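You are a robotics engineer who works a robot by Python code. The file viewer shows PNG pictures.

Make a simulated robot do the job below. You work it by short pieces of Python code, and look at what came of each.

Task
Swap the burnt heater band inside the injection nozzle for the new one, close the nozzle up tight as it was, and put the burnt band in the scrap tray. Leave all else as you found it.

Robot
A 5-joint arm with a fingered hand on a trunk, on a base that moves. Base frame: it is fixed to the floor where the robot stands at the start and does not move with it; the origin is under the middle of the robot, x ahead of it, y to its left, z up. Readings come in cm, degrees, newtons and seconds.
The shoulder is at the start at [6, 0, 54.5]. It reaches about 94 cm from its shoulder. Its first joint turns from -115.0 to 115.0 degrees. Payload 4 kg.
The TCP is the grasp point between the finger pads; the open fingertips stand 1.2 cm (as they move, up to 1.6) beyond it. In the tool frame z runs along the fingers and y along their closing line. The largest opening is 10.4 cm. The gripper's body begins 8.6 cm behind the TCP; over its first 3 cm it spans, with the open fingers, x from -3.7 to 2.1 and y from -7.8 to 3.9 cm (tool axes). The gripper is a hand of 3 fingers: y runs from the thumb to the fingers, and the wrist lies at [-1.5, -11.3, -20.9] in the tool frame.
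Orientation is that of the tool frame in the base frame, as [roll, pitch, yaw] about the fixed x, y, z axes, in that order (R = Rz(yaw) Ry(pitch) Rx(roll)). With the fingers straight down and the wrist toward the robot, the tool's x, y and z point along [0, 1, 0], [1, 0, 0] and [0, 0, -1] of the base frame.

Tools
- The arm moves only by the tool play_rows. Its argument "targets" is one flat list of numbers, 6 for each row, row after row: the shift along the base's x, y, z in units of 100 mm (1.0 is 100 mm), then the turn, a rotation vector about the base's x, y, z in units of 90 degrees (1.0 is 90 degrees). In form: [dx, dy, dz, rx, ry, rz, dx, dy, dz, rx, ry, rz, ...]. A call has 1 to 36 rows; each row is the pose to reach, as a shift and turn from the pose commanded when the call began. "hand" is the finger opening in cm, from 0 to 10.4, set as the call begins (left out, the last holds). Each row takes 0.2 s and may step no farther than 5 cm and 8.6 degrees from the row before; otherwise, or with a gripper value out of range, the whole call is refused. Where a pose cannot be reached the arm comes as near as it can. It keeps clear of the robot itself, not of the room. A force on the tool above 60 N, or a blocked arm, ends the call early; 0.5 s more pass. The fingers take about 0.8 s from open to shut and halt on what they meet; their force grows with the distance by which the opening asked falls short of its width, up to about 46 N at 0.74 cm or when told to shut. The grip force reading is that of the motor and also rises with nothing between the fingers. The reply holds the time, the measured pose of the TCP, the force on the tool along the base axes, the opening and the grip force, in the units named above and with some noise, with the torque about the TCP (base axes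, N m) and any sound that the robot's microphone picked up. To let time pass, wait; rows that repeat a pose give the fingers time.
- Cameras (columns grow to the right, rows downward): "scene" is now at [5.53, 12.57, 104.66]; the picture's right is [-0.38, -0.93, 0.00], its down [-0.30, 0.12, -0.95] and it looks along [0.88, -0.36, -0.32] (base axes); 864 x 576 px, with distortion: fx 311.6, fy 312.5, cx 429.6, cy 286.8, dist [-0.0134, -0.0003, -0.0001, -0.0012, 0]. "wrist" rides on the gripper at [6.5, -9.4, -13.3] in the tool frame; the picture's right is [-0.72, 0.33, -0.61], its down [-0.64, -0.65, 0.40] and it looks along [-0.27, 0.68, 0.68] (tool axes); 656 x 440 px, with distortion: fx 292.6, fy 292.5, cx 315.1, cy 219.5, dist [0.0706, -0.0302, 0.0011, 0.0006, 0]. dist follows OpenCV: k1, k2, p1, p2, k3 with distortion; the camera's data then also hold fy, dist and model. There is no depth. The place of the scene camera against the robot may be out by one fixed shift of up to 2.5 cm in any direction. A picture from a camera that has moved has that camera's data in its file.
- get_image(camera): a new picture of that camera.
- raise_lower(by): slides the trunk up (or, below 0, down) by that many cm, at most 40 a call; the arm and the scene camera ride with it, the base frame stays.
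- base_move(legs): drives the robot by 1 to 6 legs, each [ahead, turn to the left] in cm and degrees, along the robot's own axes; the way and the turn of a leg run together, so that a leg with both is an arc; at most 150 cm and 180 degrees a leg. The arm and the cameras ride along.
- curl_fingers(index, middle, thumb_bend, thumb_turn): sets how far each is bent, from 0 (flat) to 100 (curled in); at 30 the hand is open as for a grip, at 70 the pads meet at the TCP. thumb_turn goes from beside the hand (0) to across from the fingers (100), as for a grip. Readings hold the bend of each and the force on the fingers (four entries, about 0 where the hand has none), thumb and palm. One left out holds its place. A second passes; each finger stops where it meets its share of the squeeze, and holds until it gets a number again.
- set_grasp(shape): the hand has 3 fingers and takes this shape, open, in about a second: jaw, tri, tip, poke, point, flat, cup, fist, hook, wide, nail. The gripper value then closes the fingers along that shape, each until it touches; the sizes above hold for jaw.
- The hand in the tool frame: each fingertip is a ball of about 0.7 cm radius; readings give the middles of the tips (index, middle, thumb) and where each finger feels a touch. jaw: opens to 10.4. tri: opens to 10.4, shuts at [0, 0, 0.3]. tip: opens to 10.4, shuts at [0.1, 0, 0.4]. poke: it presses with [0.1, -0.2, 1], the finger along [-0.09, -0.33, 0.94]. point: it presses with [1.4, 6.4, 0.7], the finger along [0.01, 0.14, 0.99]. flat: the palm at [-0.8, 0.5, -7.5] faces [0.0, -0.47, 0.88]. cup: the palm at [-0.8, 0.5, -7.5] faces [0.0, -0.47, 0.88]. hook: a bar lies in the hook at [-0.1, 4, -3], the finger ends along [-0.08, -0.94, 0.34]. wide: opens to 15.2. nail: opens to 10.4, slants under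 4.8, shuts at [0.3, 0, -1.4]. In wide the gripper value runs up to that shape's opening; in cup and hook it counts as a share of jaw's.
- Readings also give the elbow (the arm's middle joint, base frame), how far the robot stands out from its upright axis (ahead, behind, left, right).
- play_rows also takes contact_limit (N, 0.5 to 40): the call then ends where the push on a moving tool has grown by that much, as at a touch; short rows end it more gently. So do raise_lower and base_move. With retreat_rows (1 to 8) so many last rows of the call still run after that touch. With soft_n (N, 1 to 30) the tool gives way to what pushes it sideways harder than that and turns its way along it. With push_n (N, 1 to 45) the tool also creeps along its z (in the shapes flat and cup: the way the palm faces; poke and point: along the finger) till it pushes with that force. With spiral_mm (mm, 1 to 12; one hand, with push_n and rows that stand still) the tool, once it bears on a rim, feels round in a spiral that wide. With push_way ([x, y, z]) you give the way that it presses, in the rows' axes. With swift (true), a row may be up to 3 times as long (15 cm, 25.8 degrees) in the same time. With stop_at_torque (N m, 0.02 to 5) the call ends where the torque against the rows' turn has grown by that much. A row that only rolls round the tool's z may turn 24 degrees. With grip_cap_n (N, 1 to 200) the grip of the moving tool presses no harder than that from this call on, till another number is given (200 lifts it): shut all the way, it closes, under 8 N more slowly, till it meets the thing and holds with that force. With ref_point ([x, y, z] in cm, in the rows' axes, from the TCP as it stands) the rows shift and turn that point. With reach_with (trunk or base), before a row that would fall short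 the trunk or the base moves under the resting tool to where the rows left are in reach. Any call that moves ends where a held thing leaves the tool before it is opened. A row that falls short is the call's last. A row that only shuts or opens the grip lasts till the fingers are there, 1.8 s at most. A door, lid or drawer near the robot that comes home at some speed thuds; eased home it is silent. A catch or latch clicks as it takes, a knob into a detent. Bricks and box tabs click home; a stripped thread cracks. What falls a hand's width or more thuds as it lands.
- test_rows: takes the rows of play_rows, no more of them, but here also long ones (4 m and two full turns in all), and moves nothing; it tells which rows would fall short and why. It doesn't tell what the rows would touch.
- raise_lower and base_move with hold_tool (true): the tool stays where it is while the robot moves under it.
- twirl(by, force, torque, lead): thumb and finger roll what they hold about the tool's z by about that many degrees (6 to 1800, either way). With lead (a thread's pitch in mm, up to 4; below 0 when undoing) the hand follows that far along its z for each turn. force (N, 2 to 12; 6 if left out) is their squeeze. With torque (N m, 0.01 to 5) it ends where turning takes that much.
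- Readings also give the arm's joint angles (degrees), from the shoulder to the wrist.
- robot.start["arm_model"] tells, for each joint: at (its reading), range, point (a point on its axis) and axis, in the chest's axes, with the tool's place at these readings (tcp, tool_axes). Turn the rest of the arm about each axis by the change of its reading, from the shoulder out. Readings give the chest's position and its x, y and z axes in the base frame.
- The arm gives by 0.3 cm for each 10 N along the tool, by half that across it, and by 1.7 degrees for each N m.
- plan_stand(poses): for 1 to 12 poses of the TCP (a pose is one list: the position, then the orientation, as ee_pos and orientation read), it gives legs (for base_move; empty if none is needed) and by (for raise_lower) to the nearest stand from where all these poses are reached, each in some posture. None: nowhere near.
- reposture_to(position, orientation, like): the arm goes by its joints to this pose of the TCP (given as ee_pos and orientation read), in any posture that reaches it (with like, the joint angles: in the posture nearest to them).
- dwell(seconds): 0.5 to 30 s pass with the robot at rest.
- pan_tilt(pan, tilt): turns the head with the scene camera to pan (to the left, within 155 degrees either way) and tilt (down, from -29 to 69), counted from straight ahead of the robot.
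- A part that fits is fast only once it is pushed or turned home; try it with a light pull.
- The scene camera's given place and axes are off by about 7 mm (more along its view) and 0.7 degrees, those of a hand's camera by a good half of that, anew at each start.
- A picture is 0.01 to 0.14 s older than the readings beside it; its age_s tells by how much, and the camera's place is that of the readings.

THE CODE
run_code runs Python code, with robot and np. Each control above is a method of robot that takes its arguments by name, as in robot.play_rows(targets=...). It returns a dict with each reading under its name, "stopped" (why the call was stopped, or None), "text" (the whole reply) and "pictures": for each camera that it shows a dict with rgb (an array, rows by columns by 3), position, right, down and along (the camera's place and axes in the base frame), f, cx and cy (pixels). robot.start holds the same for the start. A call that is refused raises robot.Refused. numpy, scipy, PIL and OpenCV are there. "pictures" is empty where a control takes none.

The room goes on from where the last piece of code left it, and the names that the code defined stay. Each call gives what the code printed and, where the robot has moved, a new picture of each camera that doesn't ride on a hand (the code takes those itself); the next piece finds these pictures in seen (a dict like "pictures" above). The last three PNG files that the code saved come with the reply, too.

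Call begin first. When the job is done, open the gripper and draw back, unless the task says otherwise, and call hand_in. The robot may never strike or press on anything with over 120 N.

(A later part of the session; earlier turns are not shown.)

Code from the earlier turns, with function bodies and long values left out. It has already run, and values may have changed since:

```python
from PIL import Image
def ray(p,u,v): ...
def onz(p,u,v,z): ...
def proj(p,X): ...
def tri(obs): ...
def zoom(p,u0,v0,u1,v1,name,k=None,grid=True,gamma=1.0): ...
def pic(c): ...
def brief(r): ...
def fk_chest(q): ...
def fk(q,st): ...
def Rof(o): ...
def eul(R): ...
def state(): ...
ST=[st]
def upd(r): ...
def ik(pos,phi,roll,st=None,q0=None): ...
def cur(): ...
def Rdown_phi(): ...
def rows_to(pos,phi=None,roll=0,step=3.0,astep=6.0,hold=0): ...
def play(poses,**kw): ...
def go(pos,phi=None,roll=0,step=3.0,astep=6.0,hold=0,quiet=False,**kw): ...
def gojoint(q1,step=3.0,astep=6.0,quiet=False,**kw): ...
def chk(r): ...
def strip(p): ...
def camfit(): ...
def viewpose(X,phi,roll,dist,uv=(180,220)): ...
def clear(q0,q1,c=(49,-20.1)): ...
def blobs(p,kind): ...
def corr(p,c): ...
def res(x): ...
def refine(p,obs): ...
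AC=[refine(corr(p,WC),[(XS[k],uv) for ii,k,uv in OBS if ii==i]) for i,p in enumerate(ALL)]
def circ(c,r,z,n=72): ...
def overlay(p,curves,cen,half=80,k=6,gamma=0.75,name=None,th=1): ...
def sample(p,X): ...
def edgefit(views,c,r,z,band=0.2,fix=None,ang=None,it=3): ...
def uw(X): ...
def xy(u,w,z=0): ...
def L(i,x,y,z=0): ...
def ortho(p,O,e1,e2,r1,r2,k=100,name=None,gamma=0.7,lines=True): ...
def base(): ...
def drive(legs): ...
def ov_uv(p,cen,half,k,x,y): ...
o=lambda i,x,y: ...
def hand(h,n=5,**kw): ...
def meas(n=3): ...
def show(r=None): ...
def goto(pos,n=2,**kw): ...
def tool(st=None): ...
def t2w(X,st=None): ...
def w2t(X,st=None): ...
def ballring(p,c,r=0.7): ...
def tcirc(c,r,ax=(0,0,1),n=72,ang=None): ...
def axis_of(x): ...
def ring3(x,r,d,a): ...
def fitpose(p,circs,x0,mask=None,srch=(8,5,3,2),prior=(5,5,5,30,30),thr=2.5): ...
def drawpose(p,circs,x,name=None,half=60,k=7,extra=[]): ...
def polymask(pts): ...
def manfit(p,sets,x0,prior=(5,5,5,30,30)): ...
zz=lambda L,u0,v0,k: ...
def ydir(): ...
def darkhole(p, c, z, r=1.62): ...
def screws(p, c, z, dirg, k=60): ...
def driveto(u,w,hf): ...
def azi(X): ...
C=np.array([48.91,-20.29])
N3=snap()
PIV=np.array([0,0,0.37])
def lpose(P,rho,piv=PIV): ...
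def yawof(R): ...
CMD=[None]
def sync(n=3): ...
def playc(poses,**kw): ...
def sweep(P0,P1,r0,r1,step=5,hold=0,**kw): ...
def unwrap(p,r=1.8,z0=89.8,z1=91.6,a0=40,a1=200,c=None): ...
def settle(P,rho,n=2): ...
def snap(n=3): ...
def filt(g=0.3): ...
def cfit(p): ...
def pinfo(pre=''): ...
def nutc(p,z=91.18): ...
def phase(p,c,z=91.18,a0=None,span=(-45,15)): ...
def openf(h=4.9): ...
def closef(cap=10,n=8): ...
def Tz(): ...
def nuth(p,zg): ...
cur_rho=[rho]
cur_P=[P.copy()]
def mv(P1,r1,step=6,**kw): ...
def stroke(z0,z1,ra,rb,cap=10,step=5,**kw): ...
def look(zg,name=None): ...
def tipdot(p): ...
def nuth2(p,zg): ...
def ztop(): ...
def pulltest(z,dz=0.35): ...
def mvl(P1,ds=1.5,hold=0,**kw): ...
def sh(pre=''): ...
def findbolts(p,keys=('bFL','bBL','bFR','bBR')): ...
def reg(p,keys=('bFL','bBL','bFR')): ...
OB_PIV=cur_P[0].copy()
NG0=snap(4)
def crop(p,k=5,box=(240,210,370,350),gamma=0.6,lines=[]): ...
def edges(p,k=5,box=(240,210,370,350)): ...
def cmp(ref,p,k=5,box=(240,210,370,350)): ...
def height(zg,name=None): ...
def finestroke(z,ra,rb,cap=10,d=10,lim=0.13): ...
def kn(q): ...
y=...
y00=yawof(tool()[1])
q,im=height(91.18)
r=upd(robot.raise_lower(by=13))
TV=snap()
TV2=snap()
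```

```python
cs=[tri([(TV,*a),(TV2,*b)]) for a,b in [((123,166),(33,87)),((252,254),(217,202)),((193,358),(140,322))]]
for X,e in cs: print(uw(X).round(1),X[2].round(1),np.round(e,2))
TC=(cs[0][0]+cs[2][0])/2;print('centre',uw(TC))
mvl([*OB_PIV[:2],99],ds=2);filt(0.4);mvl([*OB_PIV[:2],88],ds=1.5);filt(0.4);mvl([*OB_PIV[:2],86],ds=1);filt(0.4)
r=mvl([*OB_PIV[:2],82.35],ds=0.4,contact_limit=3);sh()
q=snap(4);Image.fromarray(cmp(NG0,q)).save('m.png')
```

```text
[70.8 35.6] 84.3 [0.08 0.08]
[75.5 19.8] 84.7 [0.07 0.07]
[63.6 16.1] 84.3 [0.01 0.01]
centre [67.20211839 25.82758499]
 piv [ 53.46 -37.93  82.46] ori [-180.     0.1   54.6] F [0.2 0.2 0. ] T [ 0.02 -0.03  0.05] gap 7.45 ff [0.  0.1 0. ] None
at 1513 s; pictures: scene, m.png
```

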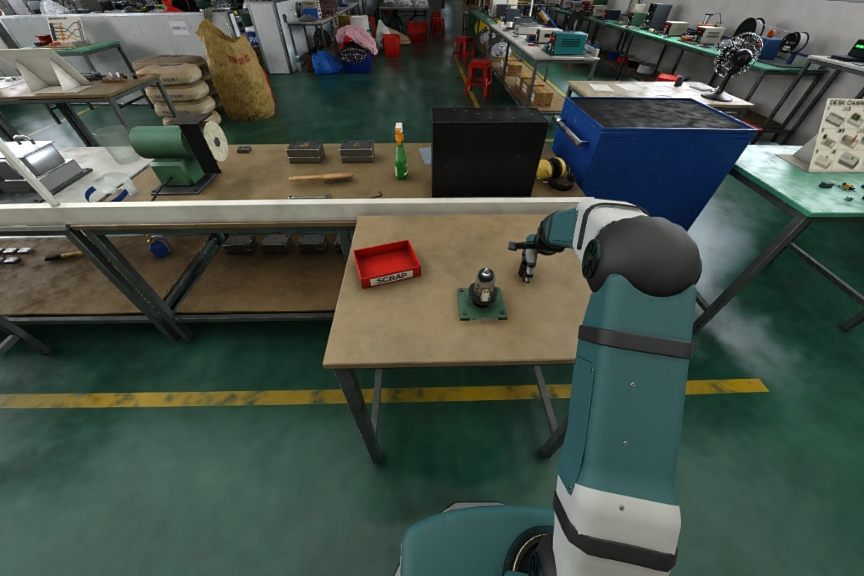

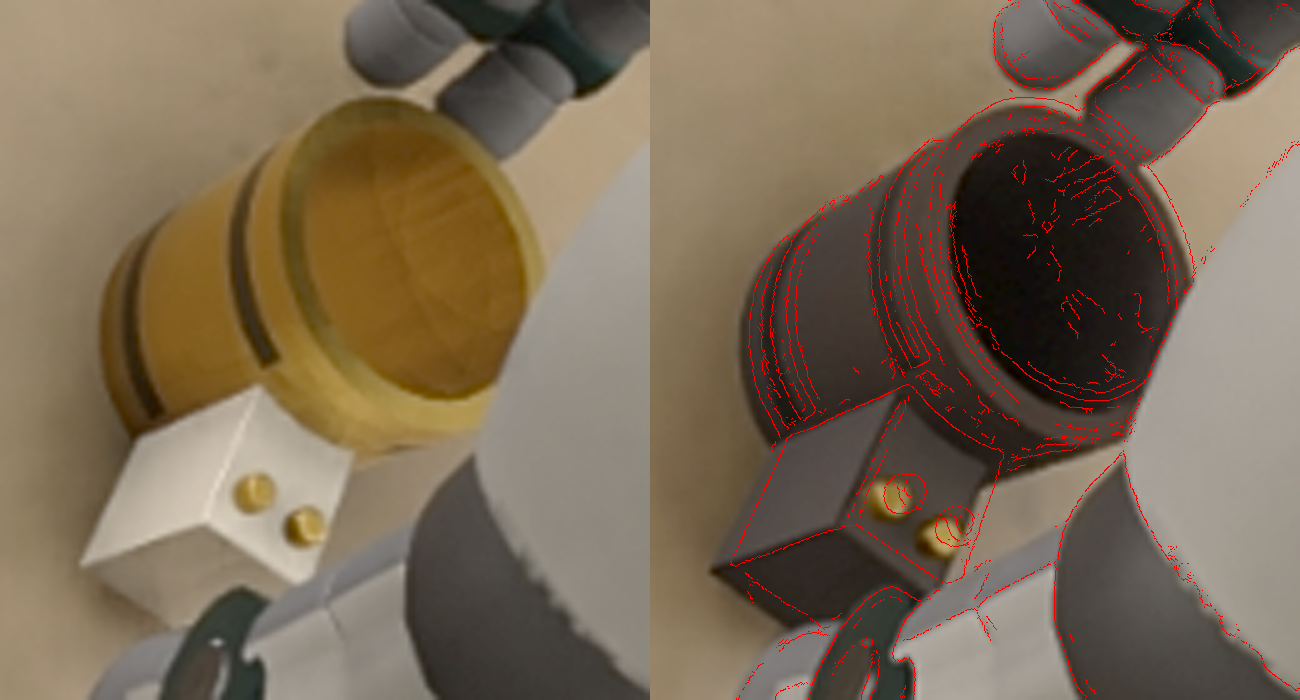

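```python
closef(14);robot.dwell(seconds=3);meas(1);sh()
mvl(cur_P[0]+[0,0,1],ds=0.25);mvl([*cur_P[0][:2],99],ds=1);filt(0.3);sh()
mvl([*TC[:2],99],ds=1.5);filt(0.3);mvl([*TC[:2],89],ds=1);filt(0.3);sh()
Image.fromarray(snap()['rgb']).save('w.png')
r=mvl([*TC[:2],81.8],ds=0.3,contact_limit=3);meas(1);sh()
Image.fromarray(snap()['rgb']).save('w2.png')
```

```text
piv [ 53.47 -37.93  82.48] ori [180.    0.1  54.6] F [ 0.  -0.4  0.3] T [-0.03 -0.03  0.03] gap 4.64 ff [ 6.7  6.6 13. ] None
 piv [ 53.56 -37.84  99.08] ori [-180.     0.1   54.6] F [ 1.3  0.4 -1.4] T [-0.02  0.01 -0.01] gap 4.64 ff [ 6.5  6.6 13. ] None
 piv [71.97 -2.36 89.1 ] ori [180.   -0.1  87.1] F [-0.1  0.5 -1. ] T [ 0.02 -0.02  0.02] gap 4.64 ff [ 6.5  6.7 12.9] None
>> stopped in row 23: the force on the tool changed by as much as was asked; the commanded pose now lies on the row's line, as far along as the tool got
 piv [71.98 -2.61 82.78] ori [180.   -0.1  87.1] F [ 0.6 -0.5  0.8] T [ 0.02 -0.01  0.  ] gap 4.56 ff [ 6.9  6.9 13.3] None
at 1539 s; pictures: scene, w.png, w2.png
```

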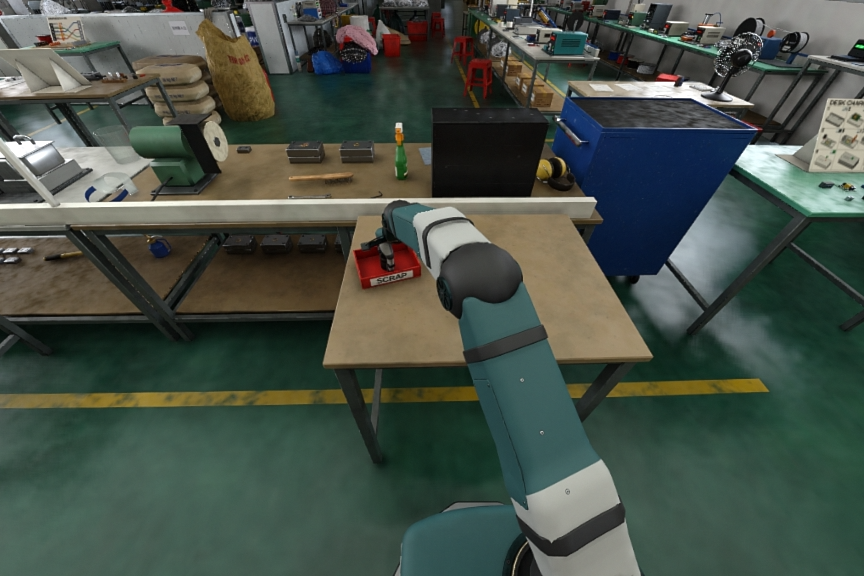

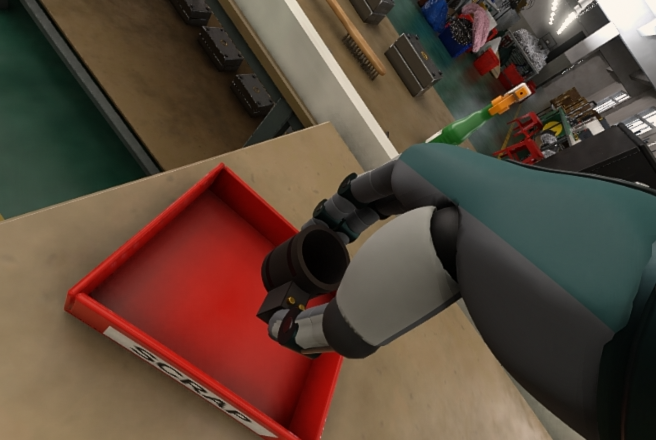

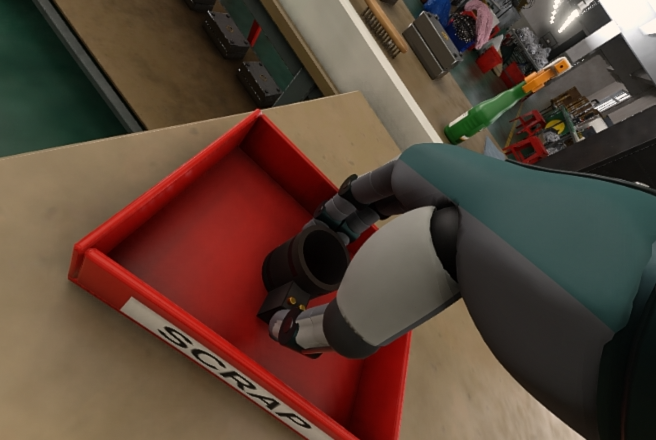

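```python
r=playc([CMD[0]]*6,hand=6.4);sh()
r=mvl([*cur_P[0][:2],92],ds=0.6,contact_limit=4,grip_cap_n=200);sh()
mvl([*cur_P[0][:2],102],ds=1.5,hand=10.4);filt(0.3)
mvl(xy(66,18,102),ds=2);filt(0.3)
TV3=snap();Image.fromarray(TV3['rgb']).save('w.png')
mvl(xy(48,-8,102),ds=2);filt(0.3);mvl(xy(42,-9,94),ds=1.5);filt(0.3)
FV=reg(snap(5))[0]
cv=[circ(C,1.8,91.18),circ(C,2.35,90.01),circ(C,3.676,84.85)]
Image.fromarray(np.hstack([overlay(q,cv,[*C,88],half=65,k=5) for q in (AC[4],FV)])).save('m.png')
```

```text
piv [71.99 -2.61 82.75] ori [180.    0.   87.1] F [0.2 0.  0.2] T [-0.03  0.05  0.03] gap 6.48 ff [0.1 0.1 0. ] None
 piv [71.98 -2.56 91.98] ori [180.   -0.1  87.1] F [-0.6  0.4  0.7] T [ 0.03  0.02 -0.02] gap 6.48 ff [0.1 0.  0. ] None
at 1555 s; pictures: scene, w.png, m.png
```

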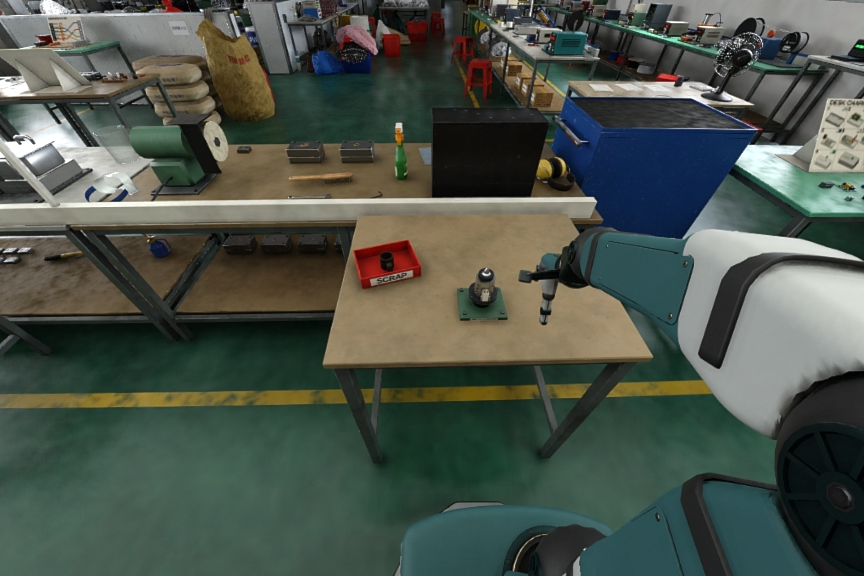

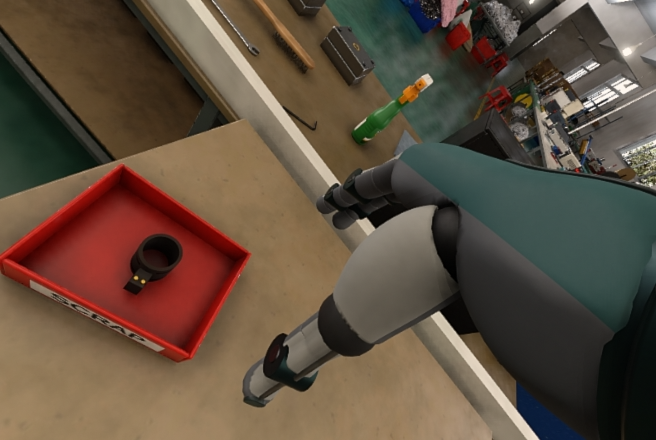

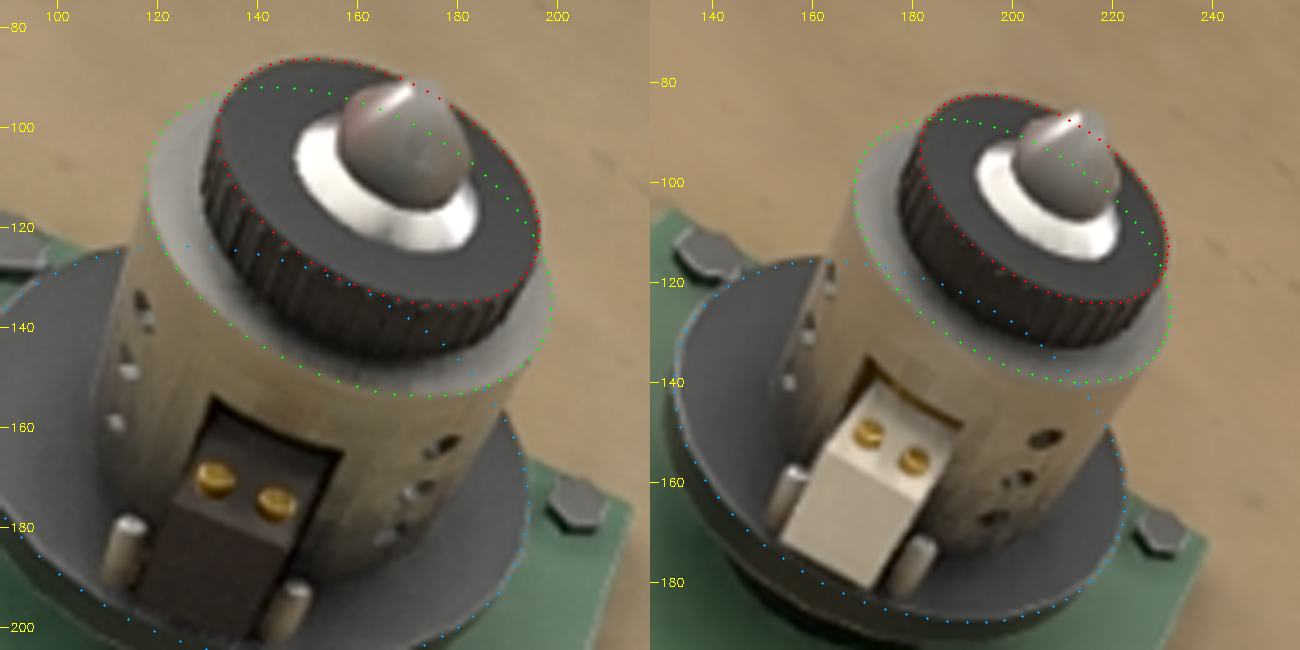

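```python
mvl(xy(42,-9,108),ds=2)
upd(robot.set_grasp(shape='jaw'))
r=upd(robot.raise_lower(by=8));chk(r)
r=drive([[-10,0]]);meas(2);sh()
p=pic('scene');zoom(p,330,190,560,330,'z0.png',grid=False)
```

```text
base (array([-17.8,  -0.9]), np.float64(-1.2)) None [57.6, 28.6, 32.6, 32.6]
 piv [ 25.96 -20.64 115.93] ori [-179.9    0.    55. ] F [-0.2  0.2  0. ] T [0.02 0.02 0.02] gap 10.15 ff [0. 0. 0.] None
at 1561 s; pictures: scene, z0.png
```

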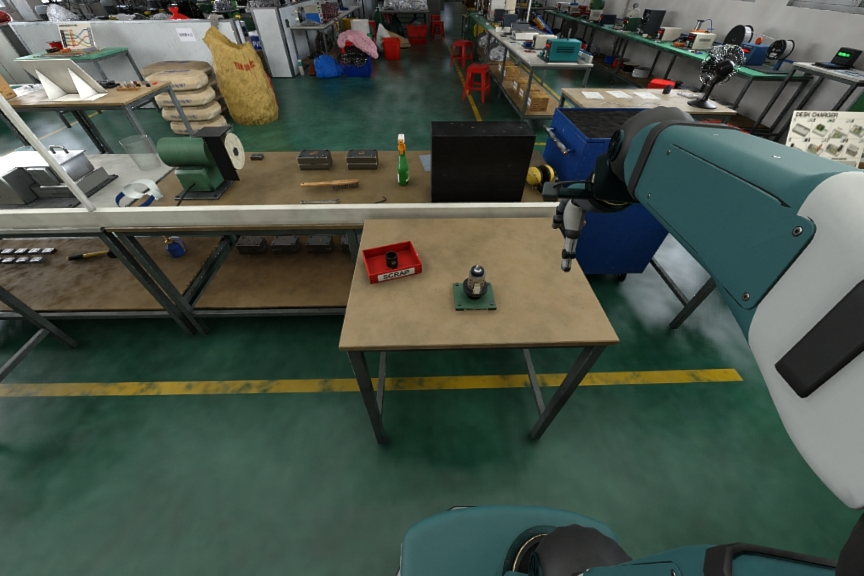

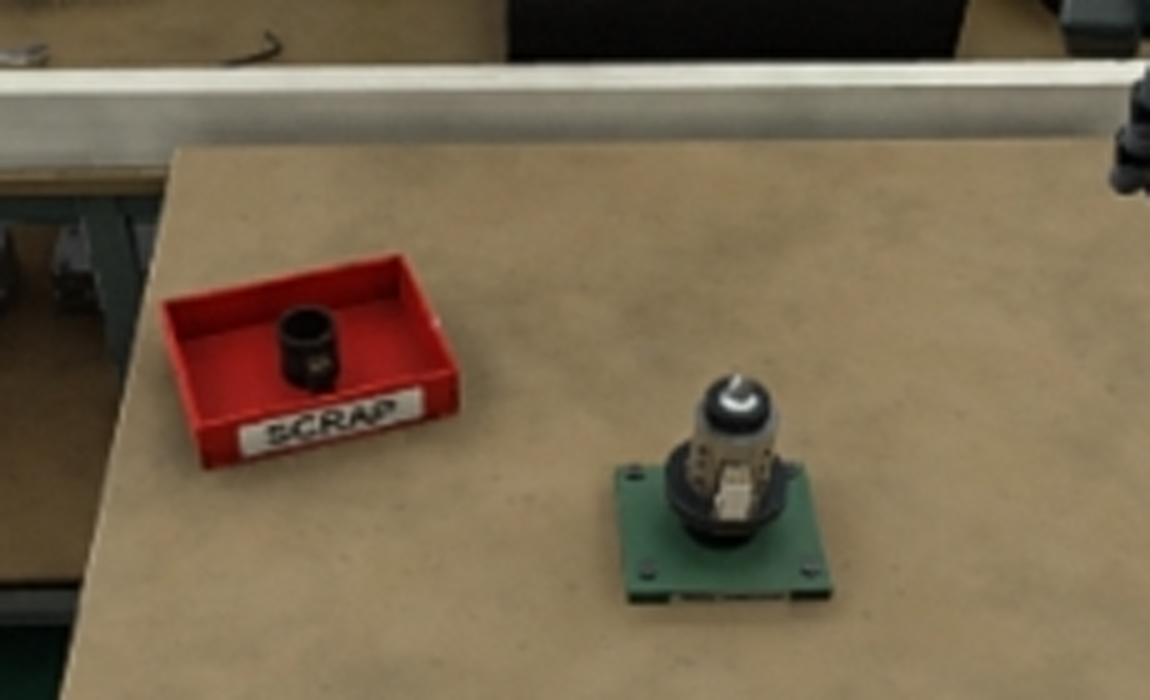

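Request:
hand_in()

```text
Handed in.
```

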